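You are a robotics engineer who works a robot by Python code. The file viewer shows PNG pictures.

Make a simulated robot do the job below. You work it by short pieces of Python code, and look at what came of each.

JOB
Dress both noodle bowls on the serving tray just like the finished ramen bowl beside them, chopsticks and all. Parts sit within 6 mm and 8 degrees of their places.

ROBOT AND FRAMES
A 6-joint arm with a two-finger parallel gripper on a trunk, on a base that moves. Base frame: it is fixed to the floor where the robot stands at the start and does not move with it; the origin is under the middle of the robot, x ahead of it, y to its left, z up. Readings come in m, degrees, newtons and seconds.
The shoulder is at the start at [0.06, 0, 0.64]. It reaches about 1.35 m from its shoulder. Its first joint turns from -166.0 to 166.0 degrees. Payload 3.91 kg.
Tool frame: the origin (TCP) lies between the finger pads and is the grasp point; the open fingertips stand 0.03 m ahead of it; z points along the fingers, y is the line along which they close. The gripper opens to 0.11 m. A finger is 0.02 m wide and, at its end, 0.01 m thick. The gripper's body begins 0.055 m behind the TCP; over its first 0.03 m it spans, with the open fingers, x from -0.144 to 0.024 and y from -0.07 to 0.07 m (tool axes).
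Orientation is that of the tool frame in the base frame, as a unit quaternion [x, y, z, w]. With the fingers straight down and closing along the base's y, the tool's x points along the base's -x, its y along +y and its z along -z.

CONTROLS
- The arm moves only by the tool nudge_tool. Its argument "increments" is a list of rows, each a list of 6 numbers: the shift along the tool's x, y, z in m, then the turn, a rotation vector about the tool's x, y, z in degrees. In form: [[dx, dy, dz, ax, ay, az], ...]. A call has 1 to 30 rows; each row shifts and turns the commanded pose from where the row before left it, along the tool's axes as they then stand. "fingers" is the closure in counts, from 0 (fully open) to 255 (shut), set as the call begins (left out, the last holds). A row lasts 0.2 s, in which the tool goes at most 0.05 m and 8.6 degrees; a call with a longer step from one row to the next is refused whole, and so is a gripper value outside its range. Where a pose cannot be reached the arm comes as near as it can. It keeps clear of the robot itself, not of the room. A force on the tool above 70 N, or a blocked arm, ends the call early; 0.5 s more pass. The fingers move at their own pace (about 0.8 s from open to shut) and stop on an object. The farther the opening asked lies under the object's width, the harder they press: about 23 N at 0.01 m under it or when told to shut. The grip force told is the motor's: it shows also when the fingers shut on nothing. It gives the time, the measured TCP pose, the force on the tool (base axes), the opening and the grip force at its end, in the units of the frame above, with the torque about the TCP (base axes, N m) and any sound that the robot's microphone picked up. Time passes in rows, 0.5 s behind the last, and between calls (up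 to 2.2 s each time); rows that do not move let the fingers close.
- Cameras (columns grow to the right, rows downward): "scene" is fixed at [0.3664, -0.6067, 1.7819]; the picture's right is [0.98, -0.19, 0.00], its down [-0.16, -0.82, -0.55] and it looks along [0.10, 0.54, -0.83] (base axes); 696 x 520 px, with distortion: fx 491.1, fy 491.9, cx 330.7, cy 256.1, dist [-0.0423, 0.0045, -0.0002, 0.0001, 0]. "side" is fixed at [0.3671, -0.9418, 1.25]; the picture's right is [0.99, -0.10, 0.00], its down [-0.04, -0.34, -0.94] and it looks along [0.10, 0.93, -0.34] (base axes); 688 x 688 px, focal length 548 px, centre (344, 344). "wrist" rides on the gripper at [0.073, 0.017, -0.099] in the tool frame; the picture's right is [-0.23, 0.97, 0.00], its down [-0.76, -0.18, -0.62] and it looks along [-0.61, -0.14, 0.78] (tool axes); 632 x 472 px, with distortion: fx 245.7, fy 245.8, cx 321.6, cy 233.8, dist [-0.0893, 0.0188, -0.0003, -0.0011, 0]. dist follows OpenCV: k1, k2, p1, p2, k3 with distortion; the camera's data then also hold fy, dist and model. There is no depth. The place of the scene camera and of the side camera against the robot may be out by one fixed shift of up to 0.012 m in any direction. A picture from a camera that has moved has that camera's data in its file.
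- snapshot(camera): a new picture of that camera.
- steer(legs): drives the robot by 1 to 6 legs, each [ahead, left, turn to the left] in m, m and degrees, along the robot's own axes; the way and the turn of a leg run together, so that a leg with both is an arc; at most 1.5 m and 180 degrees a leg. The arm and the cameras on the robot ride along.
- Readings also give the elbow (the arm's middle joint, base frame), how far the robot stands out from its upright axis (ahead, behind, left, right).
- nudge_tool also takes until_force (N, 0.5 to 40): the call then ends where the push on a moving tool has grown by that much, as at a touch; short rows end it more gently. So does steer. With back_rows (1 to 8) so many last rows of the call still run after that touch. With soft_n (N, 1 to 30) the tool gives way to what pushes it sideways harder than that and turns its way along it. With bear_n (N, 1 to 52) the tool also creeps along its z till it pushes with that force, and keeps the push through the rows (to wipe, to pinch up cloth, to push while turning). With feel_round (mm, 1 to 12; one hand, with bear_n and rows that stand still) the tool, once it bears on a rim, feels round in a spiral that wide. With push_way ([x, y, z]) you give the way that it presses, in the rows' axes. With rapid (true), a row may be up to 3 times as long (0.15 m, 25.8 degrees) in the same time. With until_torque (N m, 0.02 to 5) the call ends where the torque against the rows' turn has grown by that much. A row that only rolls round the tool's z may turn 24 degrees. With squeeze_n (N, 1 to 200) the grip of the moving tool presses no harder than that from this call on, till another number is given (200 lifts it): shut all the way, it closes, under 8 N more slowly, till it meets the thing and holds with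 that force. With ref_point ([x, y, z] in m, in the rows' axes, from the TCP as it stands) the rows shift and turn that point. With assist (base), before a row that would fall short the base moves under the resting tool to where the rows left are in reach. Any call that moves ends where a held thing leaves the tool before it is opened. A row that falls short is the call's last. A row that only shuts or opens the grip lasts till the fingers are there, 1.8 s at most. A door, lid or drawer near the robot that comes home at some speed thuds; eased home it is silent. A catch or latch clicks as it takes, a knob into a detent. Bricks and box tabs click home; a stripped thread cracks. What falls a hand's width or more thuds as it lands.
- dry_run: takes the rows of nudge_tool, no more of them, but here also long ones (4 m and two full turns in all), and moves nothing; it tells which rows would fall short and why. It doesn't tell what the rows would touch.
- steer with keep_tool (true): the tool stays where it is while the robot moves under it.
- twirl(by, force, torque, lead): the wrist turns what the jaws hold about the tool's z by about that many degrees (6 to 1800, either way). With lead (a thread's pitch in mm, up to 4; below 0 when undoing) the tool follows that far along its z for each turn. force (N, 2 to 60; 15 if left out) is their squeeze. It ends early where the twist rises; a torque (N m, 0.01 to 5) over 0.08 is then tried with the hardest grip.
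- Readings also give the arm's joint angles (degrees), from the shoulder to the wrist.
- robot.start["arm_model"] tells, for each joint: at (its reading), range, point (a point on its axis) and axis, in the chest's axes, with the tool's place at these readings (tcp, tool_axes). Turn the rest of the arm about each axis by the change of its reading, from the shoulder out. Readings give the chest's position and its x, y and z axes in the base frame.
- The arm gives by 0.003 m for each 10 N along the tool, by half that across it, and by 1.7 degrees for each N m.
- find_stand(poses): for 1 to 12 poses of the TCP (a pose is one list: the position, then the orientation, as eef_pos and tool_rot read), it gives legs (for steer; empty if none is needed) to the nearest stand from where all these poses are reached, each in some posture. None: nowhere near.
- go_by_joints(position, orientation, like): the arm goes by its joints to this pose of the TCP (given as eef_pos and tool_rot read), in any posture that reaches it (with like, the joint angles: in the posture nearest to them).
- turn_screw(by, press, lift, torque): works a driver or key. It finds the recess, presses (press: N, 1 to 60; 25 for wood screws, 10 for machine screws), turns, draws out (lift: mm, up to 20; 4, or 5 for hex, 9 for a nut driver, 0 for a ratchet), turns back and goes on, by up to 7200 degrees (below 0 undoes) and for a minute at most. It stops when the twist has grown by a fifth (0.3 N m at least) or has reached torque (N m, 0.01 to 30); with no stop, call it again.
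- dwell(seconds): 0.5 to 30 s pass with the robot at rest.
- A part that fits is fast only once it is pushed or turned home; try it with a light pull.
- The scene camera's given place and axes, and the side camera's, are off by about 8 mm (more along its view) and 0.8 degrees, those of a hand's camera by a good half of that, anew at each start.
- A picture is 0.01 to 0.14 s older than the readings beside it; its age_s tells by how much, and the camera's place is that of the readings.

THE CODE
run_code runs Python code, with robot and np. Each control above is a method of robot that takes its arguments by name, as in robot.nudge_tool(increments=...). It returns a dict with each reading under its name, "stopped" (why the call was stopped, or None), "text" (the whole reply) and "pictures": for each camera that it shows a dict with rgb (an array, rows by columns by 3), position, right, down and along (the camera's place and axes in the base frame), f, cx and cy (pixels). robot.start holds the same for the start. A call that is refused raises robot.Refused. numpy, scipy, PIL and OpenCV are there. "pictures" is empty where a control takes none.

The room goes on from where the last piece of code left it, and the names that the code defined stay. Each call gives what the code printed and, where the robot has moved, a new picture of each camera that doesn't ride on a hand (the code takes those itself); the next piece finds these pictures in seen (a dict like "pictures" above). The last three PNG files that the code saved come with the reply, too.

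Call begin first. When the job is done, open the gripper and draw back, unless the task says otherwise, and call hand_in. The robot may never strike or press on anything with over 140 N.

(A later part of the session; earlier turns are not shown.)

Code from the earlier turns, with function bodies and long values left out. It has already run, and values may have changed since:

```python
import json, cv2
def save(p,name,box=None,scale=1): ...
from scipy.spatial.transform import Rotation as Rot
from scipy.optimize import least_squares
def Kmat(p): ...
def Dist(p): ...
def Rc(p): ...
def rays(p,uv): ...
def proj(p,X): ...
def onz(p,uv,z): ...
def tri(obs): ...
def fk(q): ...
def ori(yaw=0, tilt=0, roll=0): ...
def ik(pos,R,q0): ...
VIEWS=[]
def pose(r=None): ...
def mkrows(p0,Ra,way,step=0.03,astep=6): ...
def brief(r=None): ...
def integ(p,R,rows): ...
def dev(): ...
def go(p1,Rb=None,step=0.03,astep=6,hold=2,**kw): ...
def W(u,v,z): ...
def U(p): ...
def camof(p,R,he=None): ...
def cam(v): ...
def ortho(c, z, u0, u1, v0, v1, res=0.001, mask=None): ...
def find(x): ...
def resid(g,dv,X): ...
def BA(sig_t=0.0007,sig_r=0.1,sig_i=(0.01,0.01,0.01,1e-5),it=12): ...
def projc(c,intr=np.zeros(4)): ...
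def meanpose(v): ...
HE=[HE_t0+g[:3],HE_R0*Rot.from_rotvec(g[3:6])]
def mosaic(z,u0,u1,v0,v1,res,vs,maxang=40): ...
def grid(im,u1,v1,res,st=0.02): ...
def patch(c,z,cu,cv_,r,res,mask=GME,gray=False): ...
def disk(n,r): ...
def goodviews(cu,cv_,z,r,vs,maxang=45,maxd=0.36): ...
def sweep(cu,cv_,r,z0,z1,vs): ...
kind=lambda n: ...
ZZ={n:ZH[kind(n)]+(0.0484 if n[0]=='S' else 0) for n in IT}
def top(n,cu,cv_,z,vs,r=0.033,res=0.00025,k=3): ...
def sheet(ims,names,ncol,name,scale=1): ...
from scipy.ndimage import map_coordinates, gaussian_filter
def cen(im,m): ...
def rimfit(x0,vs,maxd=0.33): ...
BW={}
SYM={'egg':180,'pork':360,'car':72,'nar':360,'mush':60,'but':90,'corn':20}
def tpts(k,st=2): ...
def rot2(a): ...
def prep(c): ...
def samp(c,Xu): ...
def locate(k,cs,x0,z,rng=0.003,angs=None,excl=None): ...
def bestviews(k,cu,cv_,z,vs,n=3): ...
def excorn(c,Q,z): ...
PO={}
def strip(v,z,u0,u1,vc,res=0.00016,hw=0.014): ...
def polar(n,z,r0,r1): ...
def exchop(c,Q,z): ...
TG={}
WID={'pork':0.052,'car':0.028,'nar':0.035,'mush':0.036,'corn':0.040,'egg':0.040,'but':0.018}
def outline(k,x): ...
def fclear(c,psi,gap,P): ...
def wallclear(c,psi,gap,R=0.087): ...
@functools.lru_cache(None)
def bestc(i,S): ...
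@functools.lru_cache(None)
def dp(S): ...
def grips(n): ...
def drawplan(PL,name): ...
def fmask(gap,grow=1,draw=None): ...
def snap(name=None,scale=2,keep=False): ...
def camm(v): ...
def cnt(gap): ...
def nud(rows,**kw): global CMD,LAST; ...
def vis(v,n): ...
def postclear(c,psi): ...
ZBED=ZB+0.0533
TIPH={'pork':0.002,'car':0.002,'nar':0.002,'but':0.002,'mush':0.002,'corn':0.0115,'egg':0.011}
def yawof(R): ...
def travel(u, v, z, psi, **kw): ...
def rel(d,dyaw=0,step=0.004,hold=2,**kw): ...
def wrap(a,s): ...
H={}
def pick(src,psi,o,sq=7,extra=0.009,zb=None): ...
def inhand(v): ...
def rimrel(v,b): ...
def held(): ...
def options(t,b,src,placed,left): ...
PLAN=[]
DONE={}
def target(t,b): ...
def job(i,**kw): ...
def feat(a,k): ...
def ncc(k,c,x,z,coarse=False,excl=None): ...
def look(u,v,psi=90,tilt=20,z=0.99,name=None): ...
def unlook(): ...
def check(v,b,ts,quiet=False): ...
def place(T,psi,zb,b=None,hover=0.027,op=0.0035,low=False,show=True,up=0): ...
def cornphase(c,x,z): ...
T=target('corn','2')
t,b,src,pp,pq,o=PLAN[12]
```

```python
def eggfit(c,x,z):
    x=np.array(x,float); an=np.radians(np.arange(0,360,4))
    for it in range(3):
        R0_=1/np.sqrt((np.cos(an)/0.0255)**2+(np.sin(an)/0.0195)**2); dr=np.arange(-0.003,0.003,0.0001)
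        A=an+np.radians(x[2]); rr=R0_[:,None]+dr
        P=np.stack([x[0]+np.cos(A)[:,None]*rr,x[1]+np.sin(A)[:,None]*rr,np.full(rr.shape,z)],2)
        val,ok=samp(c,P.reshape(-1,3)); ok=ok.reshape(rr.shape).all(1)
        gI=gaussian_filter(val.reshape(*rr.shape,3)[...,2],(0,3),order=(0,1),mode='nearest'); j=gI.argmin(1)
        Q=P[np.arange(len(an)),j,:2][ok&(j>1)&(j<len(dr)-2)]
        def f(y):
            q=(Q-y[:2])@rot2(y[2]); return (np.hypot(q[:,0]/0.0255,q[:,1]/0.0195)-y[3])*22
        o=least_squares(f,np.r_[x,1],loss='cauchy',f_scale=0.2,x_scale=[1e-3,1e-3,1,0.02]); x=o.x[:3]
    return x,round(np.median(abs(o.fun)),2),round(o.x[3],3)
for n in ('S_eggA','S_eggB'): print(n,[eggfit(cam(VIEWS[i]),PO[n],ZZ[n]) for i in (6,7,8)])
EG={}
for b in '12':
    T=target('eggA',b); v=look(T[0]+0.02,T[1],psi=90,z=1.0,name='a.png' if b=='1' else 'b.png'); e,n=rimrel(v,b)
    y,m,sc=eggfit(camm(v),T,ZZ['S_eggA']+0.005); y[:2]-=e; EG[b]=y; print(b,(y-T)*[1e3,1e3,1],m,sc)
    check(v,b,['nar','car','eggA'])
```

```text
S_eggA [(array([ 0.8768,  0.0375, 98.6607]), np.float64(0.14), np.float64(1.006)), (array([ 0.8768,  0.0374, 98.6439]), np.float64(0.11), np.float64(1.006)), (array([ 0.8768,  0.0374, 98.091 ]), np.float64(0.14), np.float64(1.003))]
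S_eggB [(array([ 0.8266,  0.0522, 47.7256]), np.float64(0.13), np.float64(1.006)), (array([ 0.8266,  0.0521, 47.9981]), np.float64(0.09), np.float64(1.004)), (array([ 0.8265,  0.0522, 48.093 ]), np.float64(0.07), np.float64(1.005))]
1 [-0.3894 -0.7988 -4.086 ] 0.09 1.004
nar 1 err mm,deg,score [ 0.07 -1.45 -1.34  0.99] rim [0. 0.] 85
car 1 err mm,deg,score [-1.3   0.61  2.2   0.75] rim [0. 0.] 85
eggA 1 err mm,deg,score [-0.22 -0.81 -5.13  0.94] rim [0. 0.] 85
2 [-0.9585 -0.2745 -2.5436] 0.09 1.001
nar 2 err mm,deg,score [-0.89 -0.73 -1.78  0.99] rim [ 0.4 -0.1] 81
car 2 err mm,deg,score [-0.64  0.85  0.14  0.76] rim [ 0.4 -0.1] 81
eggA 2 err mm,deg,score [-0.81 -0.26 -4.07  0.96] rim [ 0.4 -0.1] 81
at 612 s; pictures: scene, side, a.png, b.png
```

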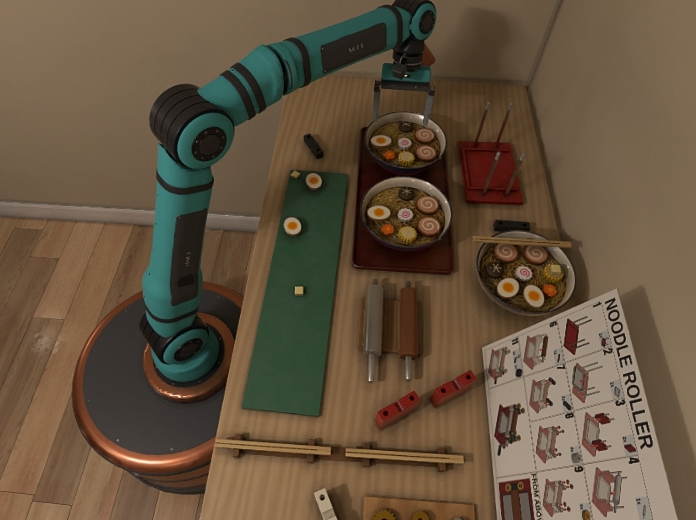

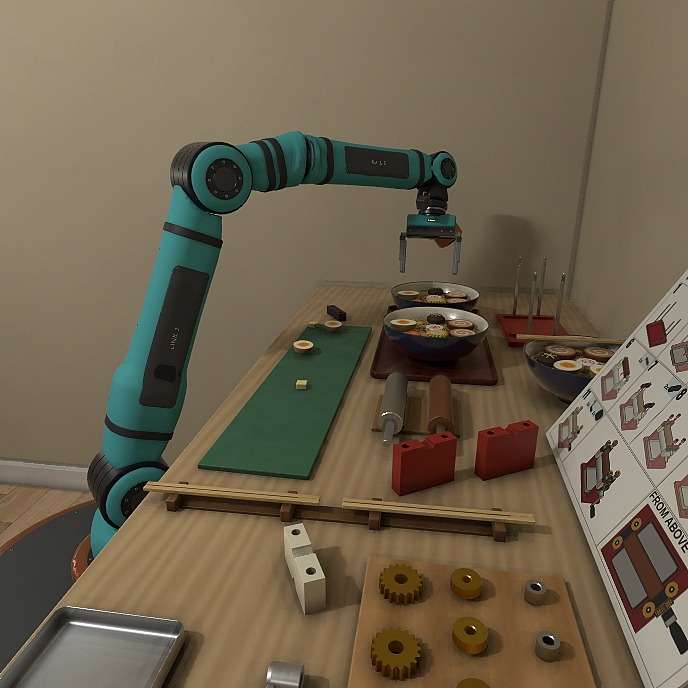

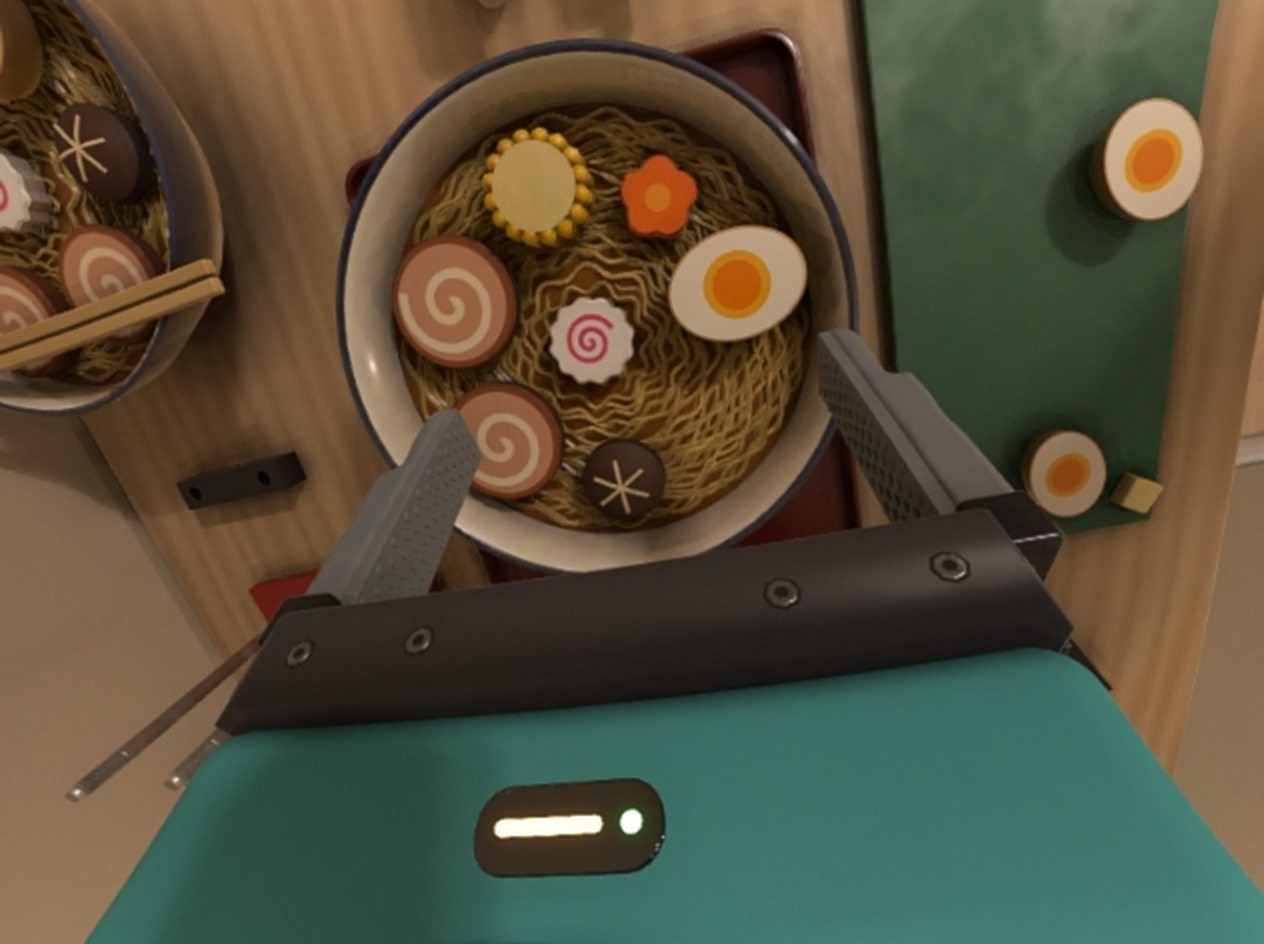

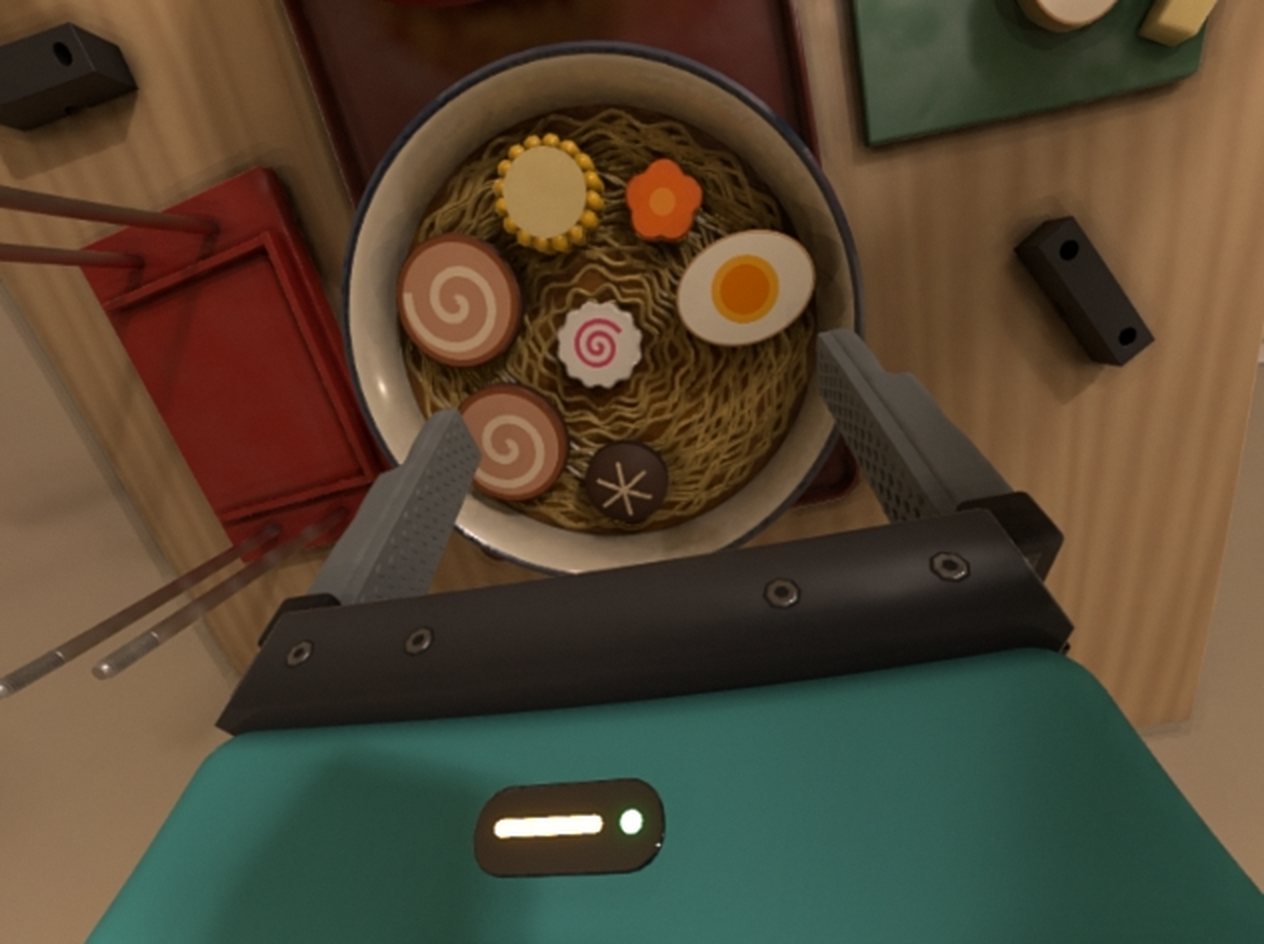

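```python
TG['eggA'][2]=8.6; TG['eggB'][2]=-42.05
locate0=locate
def locate(k,cs,x0,z,**kw):
    y,sc=locate0(k,cs,x0,z,**kw)
    if k=='egg':
        y2,m,s_=eggfit(cs[0],y,z)
        if m<0.3 and np.linalg.norm(y2[:2]-y[:2])<0.0015: y=y2
        else: print('  (outline fit poor)',m)
    return y,sc
for n in ('egg0','egg3'):
    r_=[eggfit(c,PO[n],ZZ[n])[0] for c in bestviews('egg',*PO[n][:2],ZZ[n],VIEWS)]; print(n,PO[n],np.array(r_)[:,2]); PO[n]=np.mean(r_,0)
unlook()
PLAN[14]=('eggB','2','egg3',PO['egg3'][2]-180,-42.05,-0.0045); PLAN[15]=('eggB','1','egg0',PO['egg0'][2]-180,-42.05,-0.0045)
job(14,op=0.003)
```

```text
egg0 [  0.3916   0.3476 111.0638] [110.287  110.903  110.0412]
egg3 [  0.3584   0.2028 116.2542] [115.9503 115.7818 114.7522]
== eggB bowl 2
egg3 seen off map by [-0.4 -0.1  0.6] 0.94
grip 0.039 4.9 F [0.5, -0.1, -0.1] tip height 11.2
  in hand [ 4.4 -0.3] turn -0.5 score 0.9 gap 0.039
  in hand [ 4.1 -0.3] turn 0.6 score 0.82 gap 0.039
  rim off [-0.   0.1] 65 tool off [ 2.2 -2.5]
  in hand [ 4.5 -0.5] turn -0.3 score 0.89 gap 0.039
  rim off [-0.3 -0.1] 46 tool off [0.3 1. ]
  down: touch True height -0.4 F [0.1, 0.4, -0.4]
  open 0.0428 0.1 [-0.8, -0.3, 0.1]
  RESULT err mm [0.8 0.8] deg 1.6 score 0.95 rim [ 0.3 -0.8] 69
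at 646 s; pictures: scene, side, h.png, p.png
```

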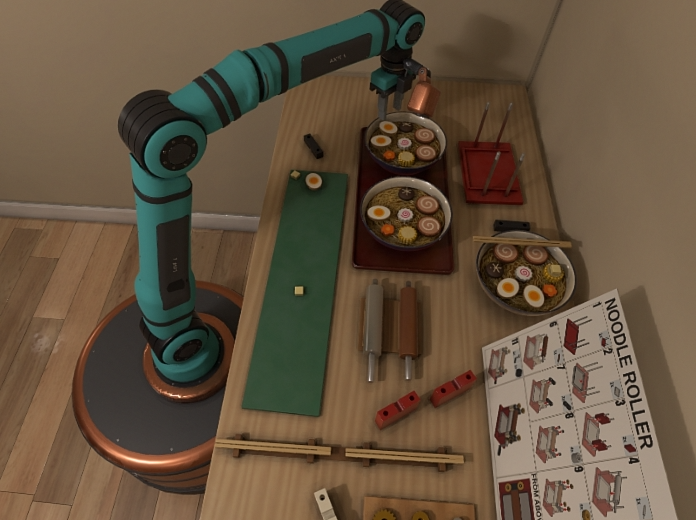

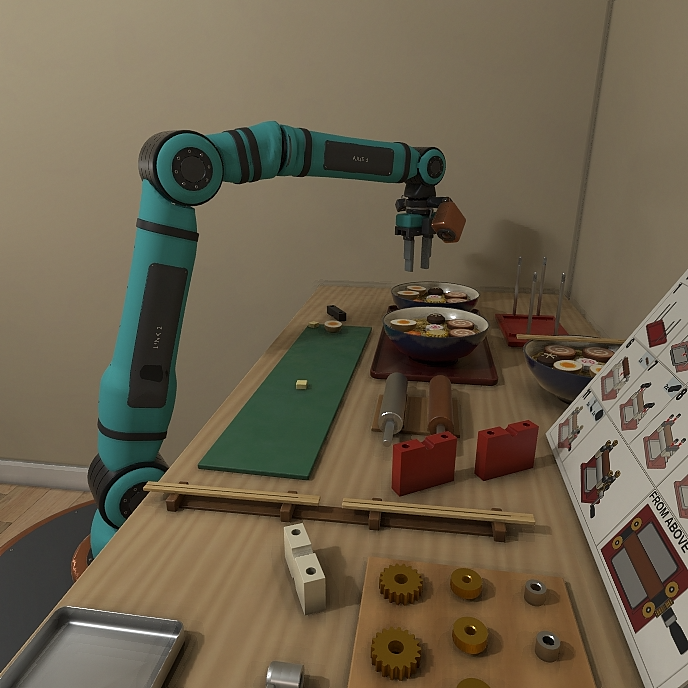

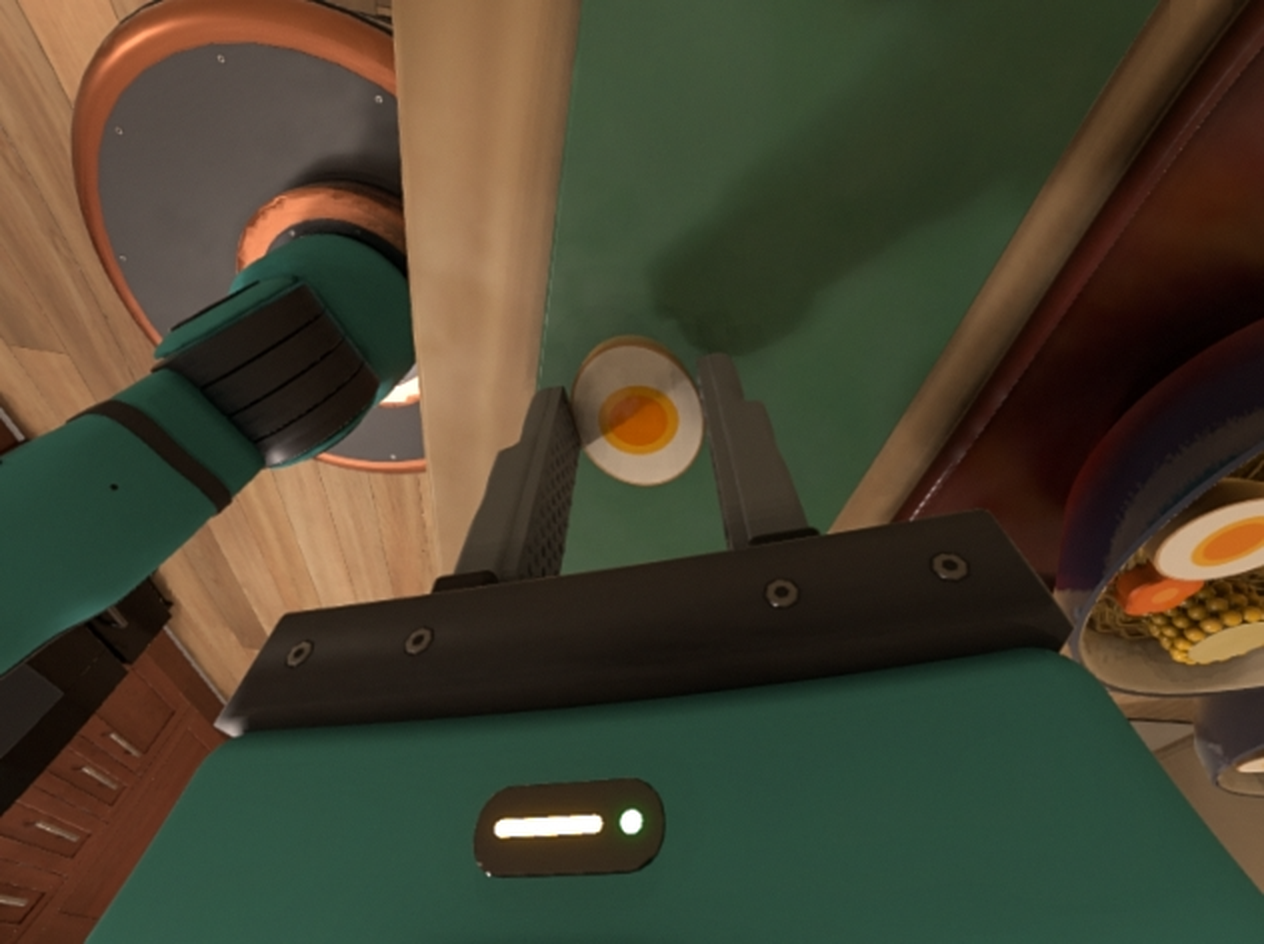

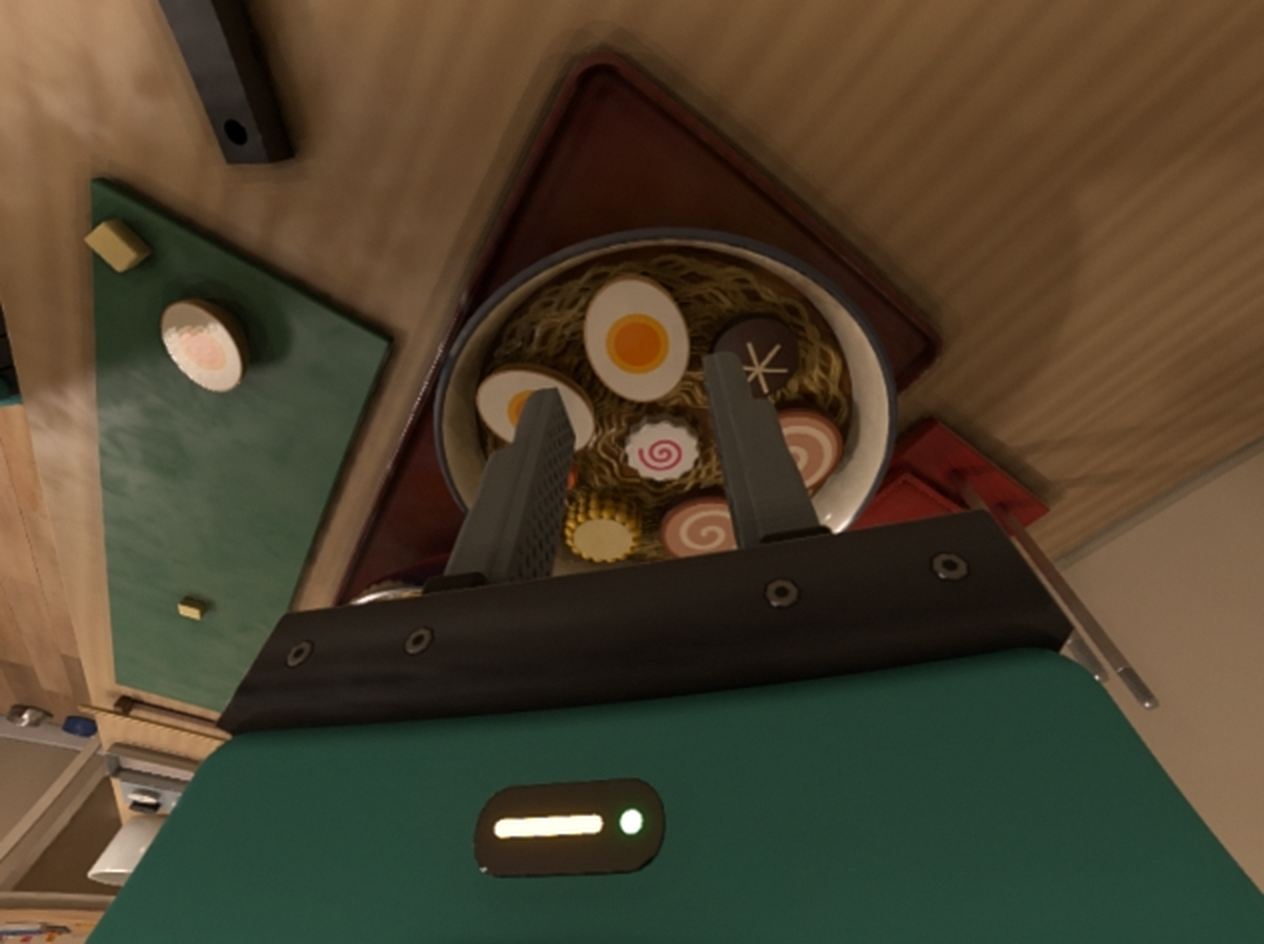

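```python
job(15,op=0.003)
t,b,src,pp,pq,o=PLAN[16]; print(PLAN[16]); pick(src,pp,o,sq=5)
```

```text
== eggB bowl 1
egg0 seen off map by [-0.7  0.5  1.4] 0.93
grip 0.039 6.7 F [0.1, 0.9, 0.7] tip height 10.3
  in hand [ 4.3 -0.3] turn -0.8 score 0.91 gap 0.039
  in hand [ 4.1 -0.3] turn -1.3 score 0.82 gap 0.039
  rim off [ 0.5 -0.3] 65 tool off [ 2.6 -1.3]
  in hand [ 4.4 -0.4] turn -1.7 score 0.87 gap 0.039
  rim off [-0.5  0.7] 48 tool off [-0.8 -0.3]
  down: touch True height -0.9 F [1.0, -0.2, 2.2]
  open 0.043 0.1 [-0.1, -1.4, 0.5]
  RESULT err mm [0.  0.8] deg 1.2 score 0.96 rim [ 0.2 -0.4] 68
('but', '2', 'but1', np.float64(6.566794744800774), np.float64(1.487645825596914), 0)
but1 seen off map by [-0.4  0.4  0.7] 0.9
grip 0.0174 4.2 F [1.0, -0.7, -0.2] tip height 0.7
  in hand [-5.3  4.3] turn 2.9 score 0.65 gap 0.0174
at 685 s; pictures: scene, side, p.png, h.png
```

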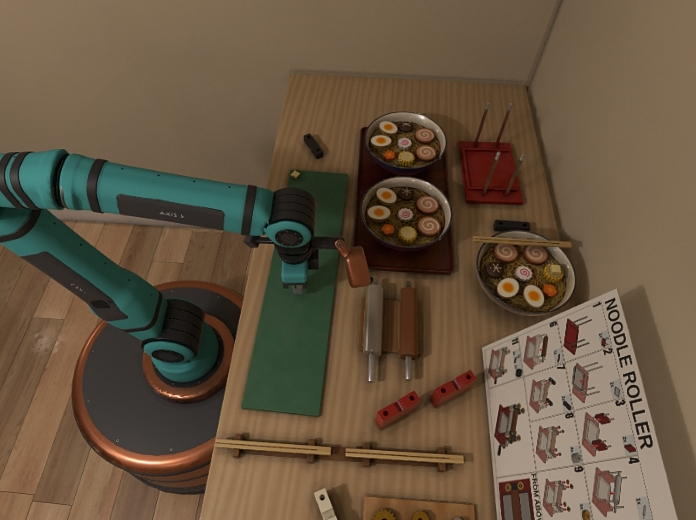

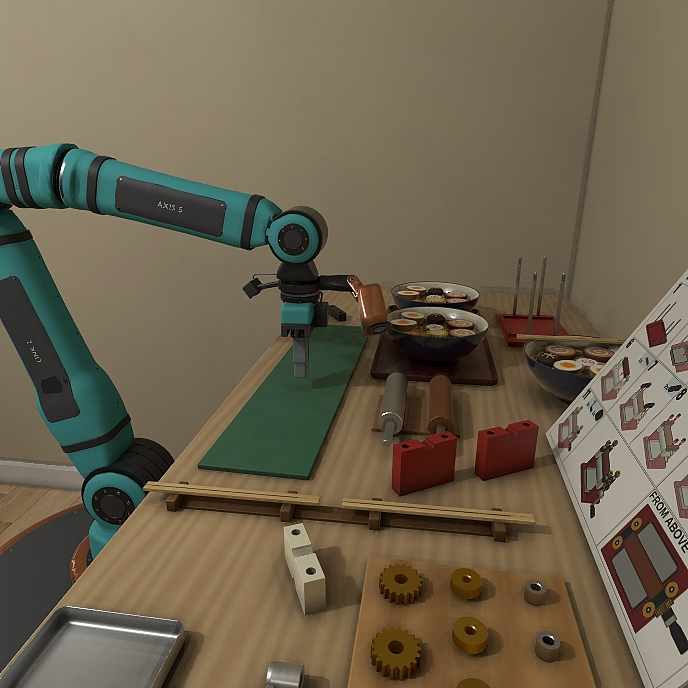

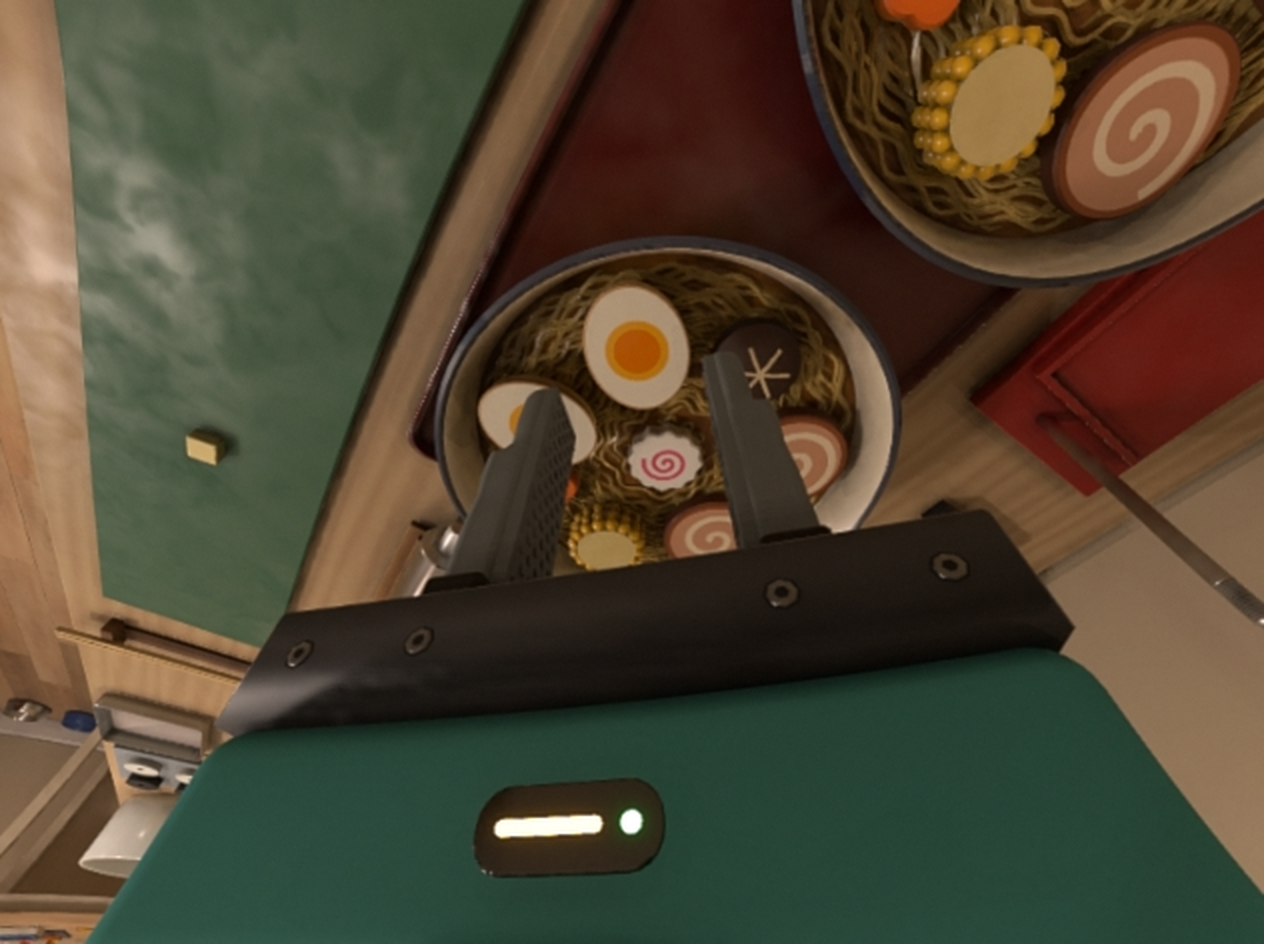

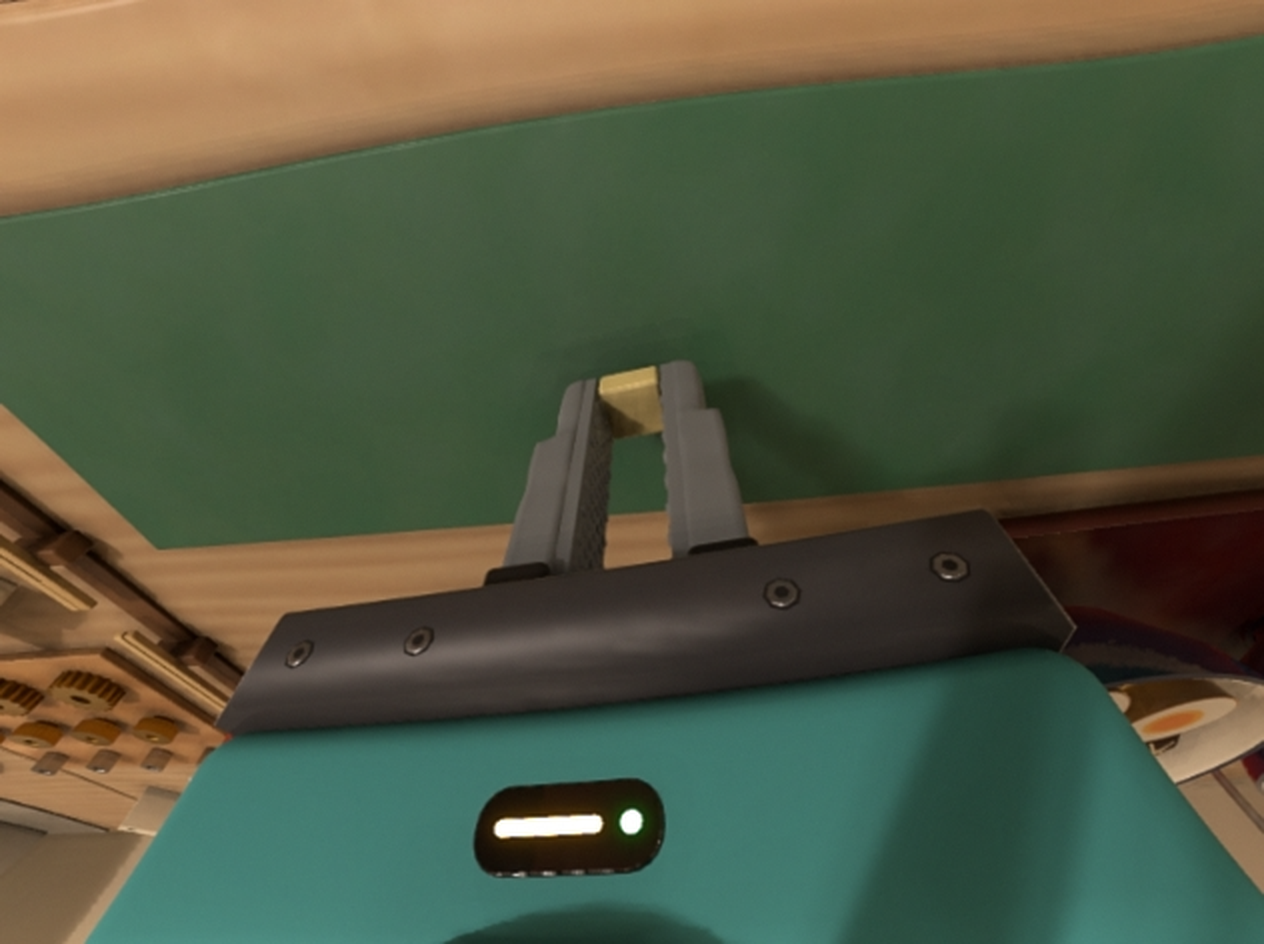

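```python
def butter_inhand(v,name='a.png'):
    c=camof(np.zeros(3),Rot.identity()); c['rgb']=v['rgb']; zt=-H['dz']
    xs=np.arange(-0.02,0.025,0.0001); P=np.array([[(x,y,zt) for y in np.arange(-0.005,0.0051,0.001)] for x in xs])
    uv=proj(c,P.reshape(-1,3)); val=np.stack([map_coordinates(v['rgb'][...,i].astype(float),uv.T[::-1],order=1) for i in range(3)],1).reshape(len(xs),-1,3).mean(1)
    f=np.log(val[:,0]+5)-np.log(val[:,1]+5); g=gaussian_filter(f,2,order=1)
    far=xs[g.argmax()]; near=xs[g.argmin()]
    cp=HE[0]; nearb=cp[0]+(near-cp[0])*(zt+0.0093-cp[2])/(zt-cp[2])
    im=cv2.resize(v['rgb'],None,fx=10,fy=10,interpolation=cv2.INTER_CUBIC); xc=(far+nearb)/2
    for z in (zt,zt+0.0093): cv2.polylines(im,[np.round((proj(c,[(xc+a,b_,z) for a,b_ in [(-.009,-.009),(-.009,.009),(.009,.009),(.009,-.009)]])+0.5)*10).astype(np.int32)],True,(0,255,255),1)
    save(im,name,(2750,1650,3550,2350))
    print('far',far,'near bottom',nearb,'centre (tool x)',xc); return -xc
v=snap(); xo=butter_inhand(v)
```

```text
far -0.00850000000000007 near bottom 0.009749651665697343 centre (tool x) 0.0006248258328486363
at 685 s; pictures: a.png
```

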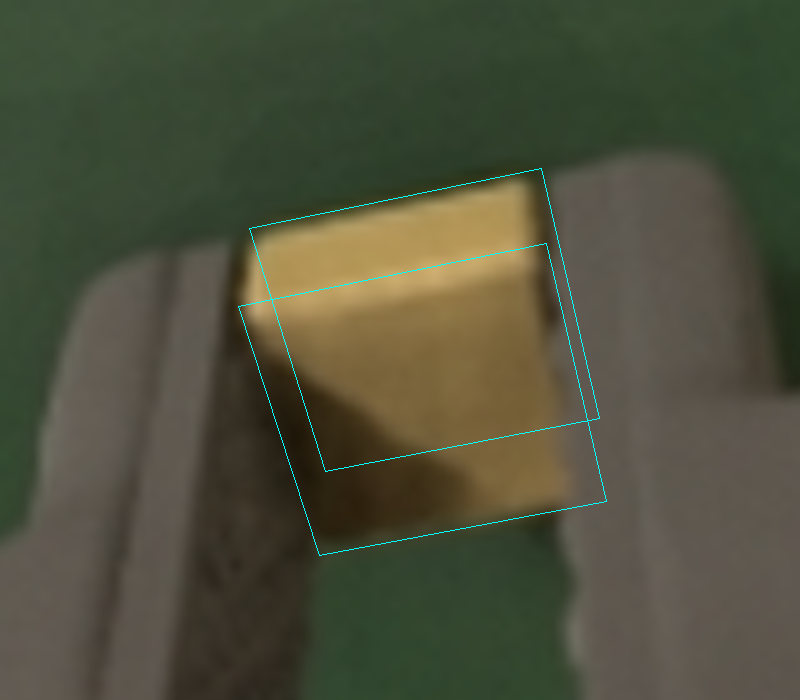

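```python
inhand0=inhand
def inhand(v):
    if H['k']=='but': return
    return inhand0(v)
def setbut(xo): H['obs']=[(0.99,np.array([xo,0.]),0.)]
setbut(xo)
ZCORN=ZBED+0.018
T=target('but','2'); T[:2]+=[-0.0004,0.0005]; T[2]=-89
DONE['but','2']=place(T,1.0,ZCORN,'2',hover=0.02,up=0.0008)
TIPH['but']=0.0028
t,b,src,pp,pq,o=PLAN[17]; pick(src,pp,o,sq=5); v=snap(); xo=butter_inhand(v)
```

```text
rim off [-0.7 -0.4] 64 tool off [ 3.9 -3. ]
  rim off [-0.6 -0.6] 56 tool off [-0.4  0.9]
  down: touch True height -0.1 F [1.1, 0.6, 0.8]
  open 0.0243 0.1 [0.4, 0.4, 0.4]
  RESULT err mm [-0.1 -1.2] deg 0.6 score 0.7 rim [-0.4 -0.1] 80
but0 seen off map by [-1.1  1.2 -1.3] 0.85
no 2nd fix 0.8046875398452502 [-0.0041 -0.0014 -0.0036]
grip 0.0175 6.9 F [0.3, -0.3, 0.5] tip height 3.4
far -0.011200000000000054 near bottom 0.007701555621370204 centre (tool x) -0.0017492221893149248
at 713 s; pictures: scene, side, p.png, h.png, a.png
```

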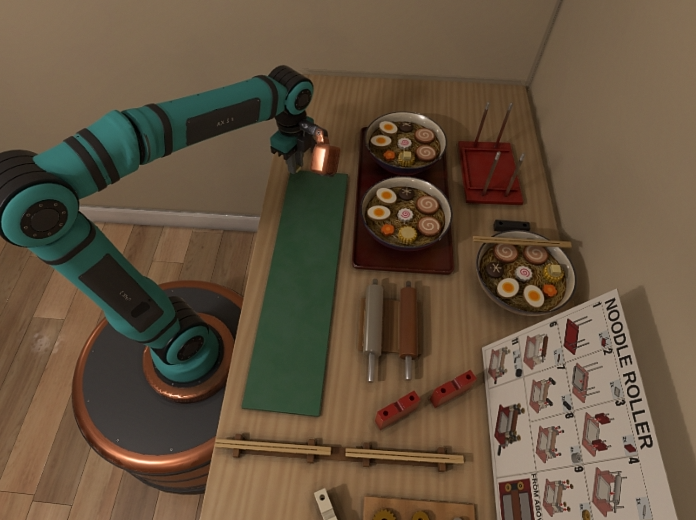

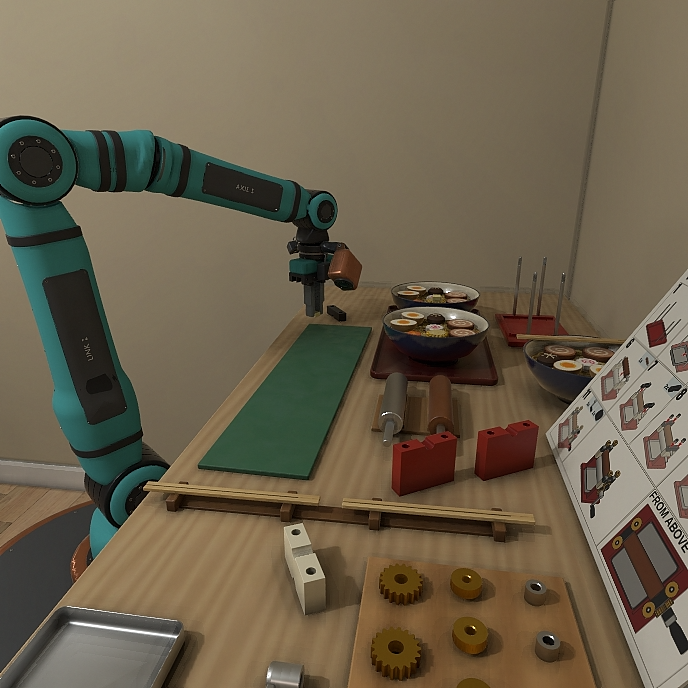

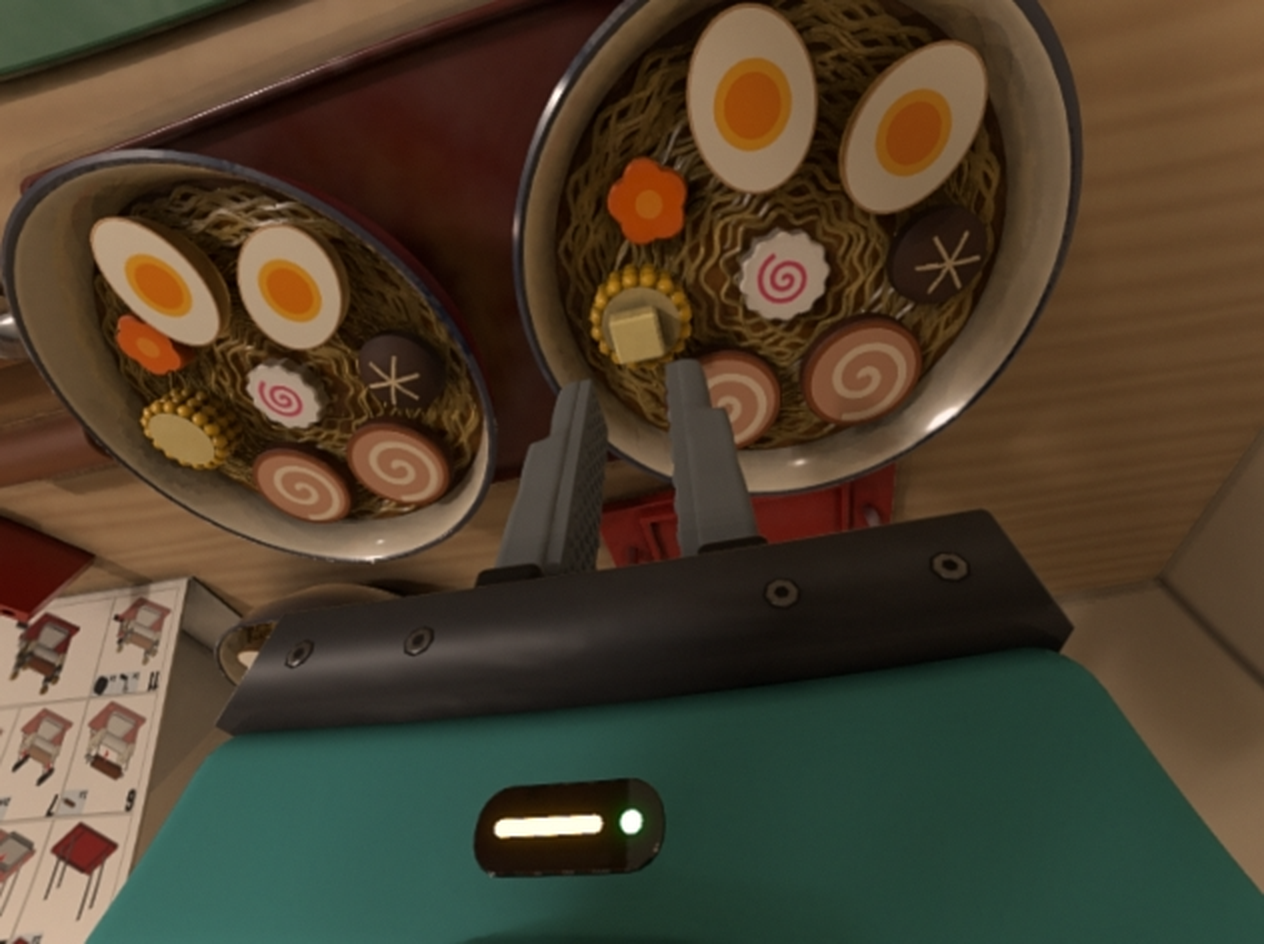

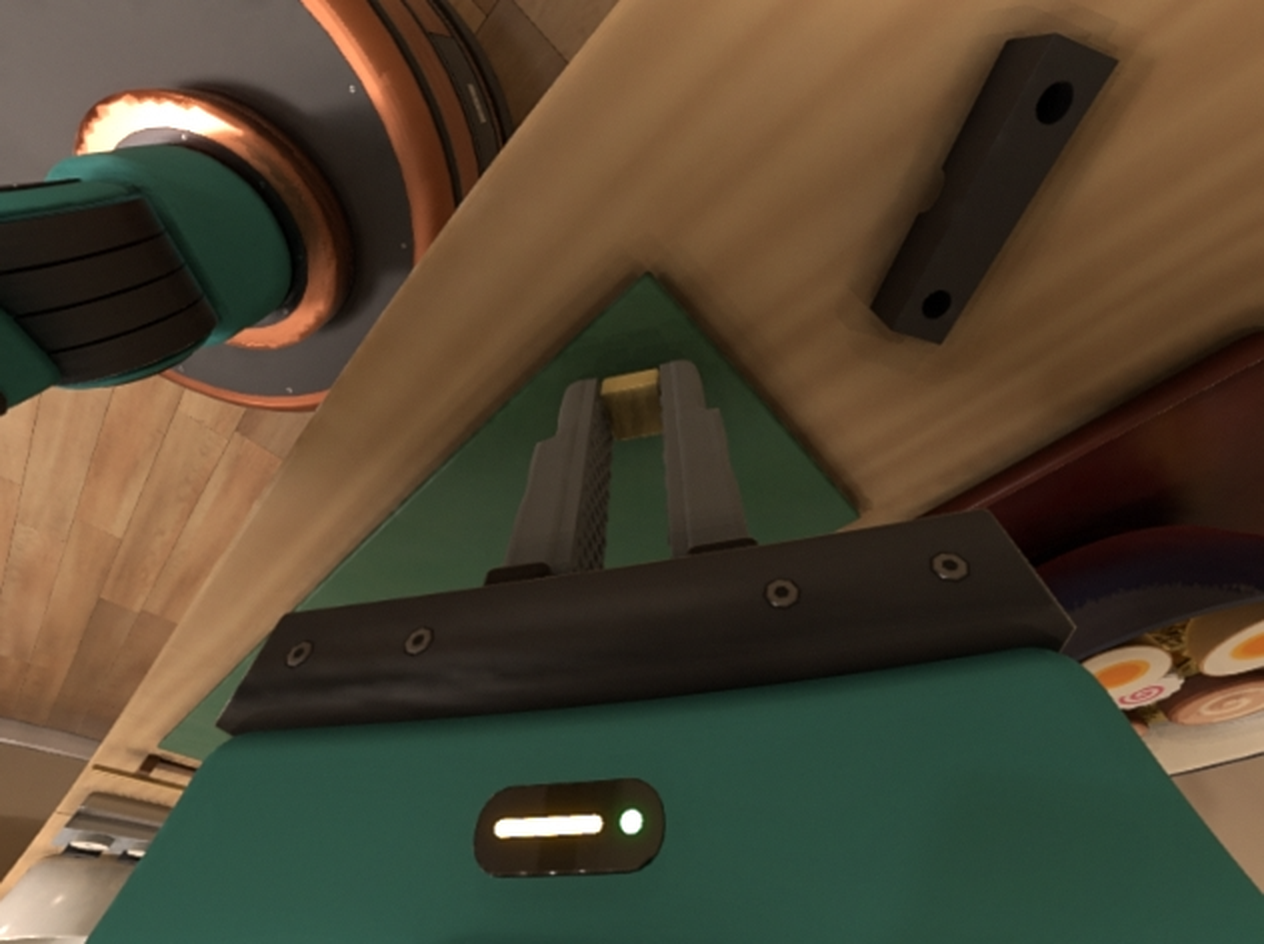

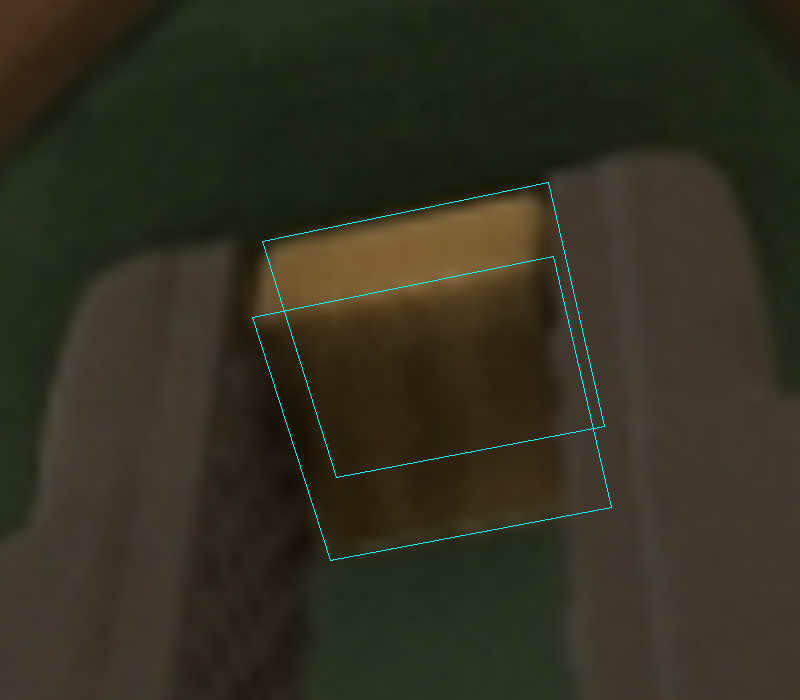

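```python
setbut(xo)
T=target('but','1'); T[2]=-89
DONE['but','1']=place(T,1.0,ZCORN,'1',hover=0.02,show=False)
CK={}
for b in '12':
    v=look(BW[b][0]+0.005,BW[b][1]-0.03,psi=90,z=1.0); check(v,b,['nar','car','porkA','mush','eggA','eggB'])
    v=look(BW[b][0]+0.03,BW[b][1]+0.03,psi=90,z=1.0); check(v,b,['porkB','mush'])
    T=target('but',b); v=look(*T[:2],psi=90,z=1.0); check(v,b,['but']); CK[b]=v
ims=[np.rot90(patch(cam(VIEWS[9]),z,*PO['S_corn'][:2],0.025,0.0001)[0],-1) for z in (ZZ['S_but'],)]
for b in '12': ims.append(patch(cam(CK[b]),ZZ['S_but']+0.005,*(target('but',b)[:2]+rimrel(CK[b],b)[0]),0.025,0.0001)[0])
sheet(ims,['sample','1','2'],3,'a.png')
```

```text
rim off [ 0.2 -0.4] 66 tool off [ 0.4 -1.4]
  rim off [-0.2 -0.9] 60 tool off [-1.3  0.1]
  down: touch True height -0.8 F [0.0, -0.4, 0.9]
  open 0.0217 0.0 [-0.4, 0.3, 0.2]
  RESULT err mm [-1.2 -1.7] deg 0.6 score 0.7 rim [ 0.3 -0.2] 81
nar 1 err mm,deg,score [ 0.18 -2.05 -2.75  0.99] rim [-0.3  0.4] 73
car 1 err mm,deg,score [-0.88  0.46  2.51  0.74] rim [-0.3  0.4] 73
porkA 1 err mm,deg,score [ 0.54  1.46 -1.29  0.99] rim [-0.3  0.4] 73
mush 1 err mm,deg,score [-0.75 -1.48 -0.39  0.91] rim [-0.3  0.4] 73
eggA 1 err mm,deg,score [ 0.08 -1.41 -2.68  0.95] rim [-0.3  0.4] 73
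eggB 1 err mm,deg,score [0.75 0.11 0.65 0.97] rim [-0.3  0.4] 73
porkB 1 err mm,deg,score [-0.44 -0.62 -0.05  0.99] rim [-0.  0.] 76
mush 1 err mm,deg,score [-0.71 -0.35 -0.23  0.85] rim [-0.  0.] 76
but 1 err mm,deg,score [-0.61 -1.46 -0.38  0.71] rim [ 0.9 -0.2] 62
nar 2 err mm,deg,score [-0.76 -1.03 -1.72  0.99] rim [-0.1  0.7] 77
car 2 err mm,deg,score [-0.6   0.68  2.15  0.83] rim [-0.1  0.7] 77
porkA 2 err mm,deg,score [0.31 0.21 0.13 0.98] rim [-0.1  0.7] 77
mush 2 err mm,deg,score [-0.03 -1.78 -0.85  0.86] rim [-0.1  0.7] 77
eggA 2 err mm,deg,score [-0.83 -0.98 -4.06  0.91] rim [-0.1  0.7] 77
eggB 2 err mm,deg,score [1.7  0.09 0.92 0.93] rim [-0.1  0.7] 77
porkB 2 err mm,deg,score [-0.73 -0.54 -0.24  0.99] rim [-0.4 -0.7] 76
mush 2 err mm,deg,score [ 0.15 -0.57 -0.56  0.79] rim [-0.4 -0.7] 76
but 2 err mm,deg,score [ 0.19 -0.46 -0.59  0.73] rim [-0.6 -0.3] 69
at 749 s; pictures: scene, side, a.png
```

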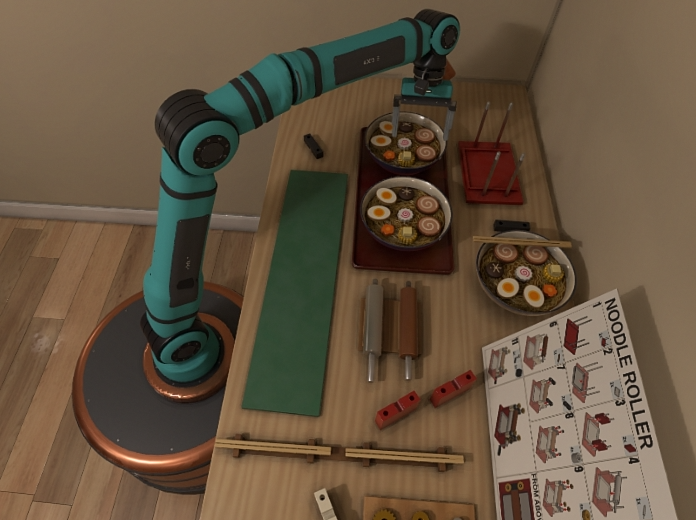

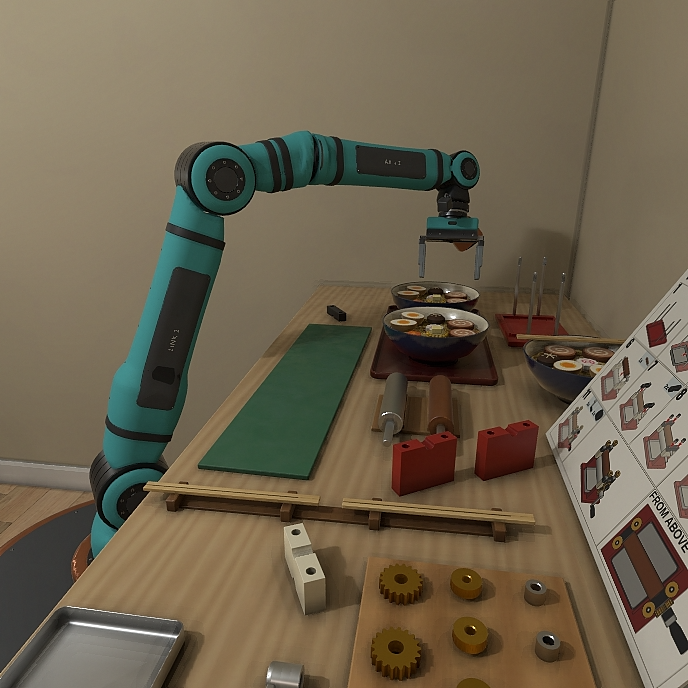

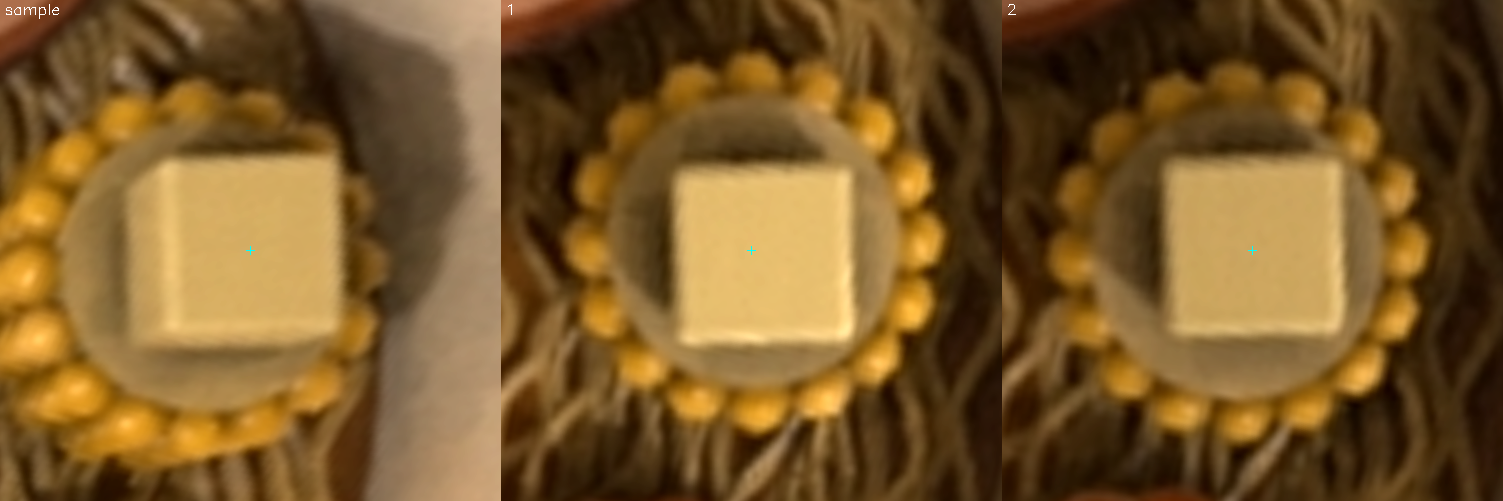

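```python
unlook()
CV=[]
for u in (0.395,0.625):
    for dv_ in (-0.02,0.07):
        CV.append(look(u,-0.29+dv_,psi=-90,tilt=10,z=0.99,name='a.png'))
for z,nm in [(0.8745,'b.png')]:
    save(np.vstack([strip(v,z,u-0.125,u+0.125,-0.29+(u-0.52)*0.019,hw=0.02) for v,u in zip(CV,(0.395,0.395,0.625,0.625))]),nm)
```

```text
at 769 s; pictures: scene, side, a.png, b.png
```

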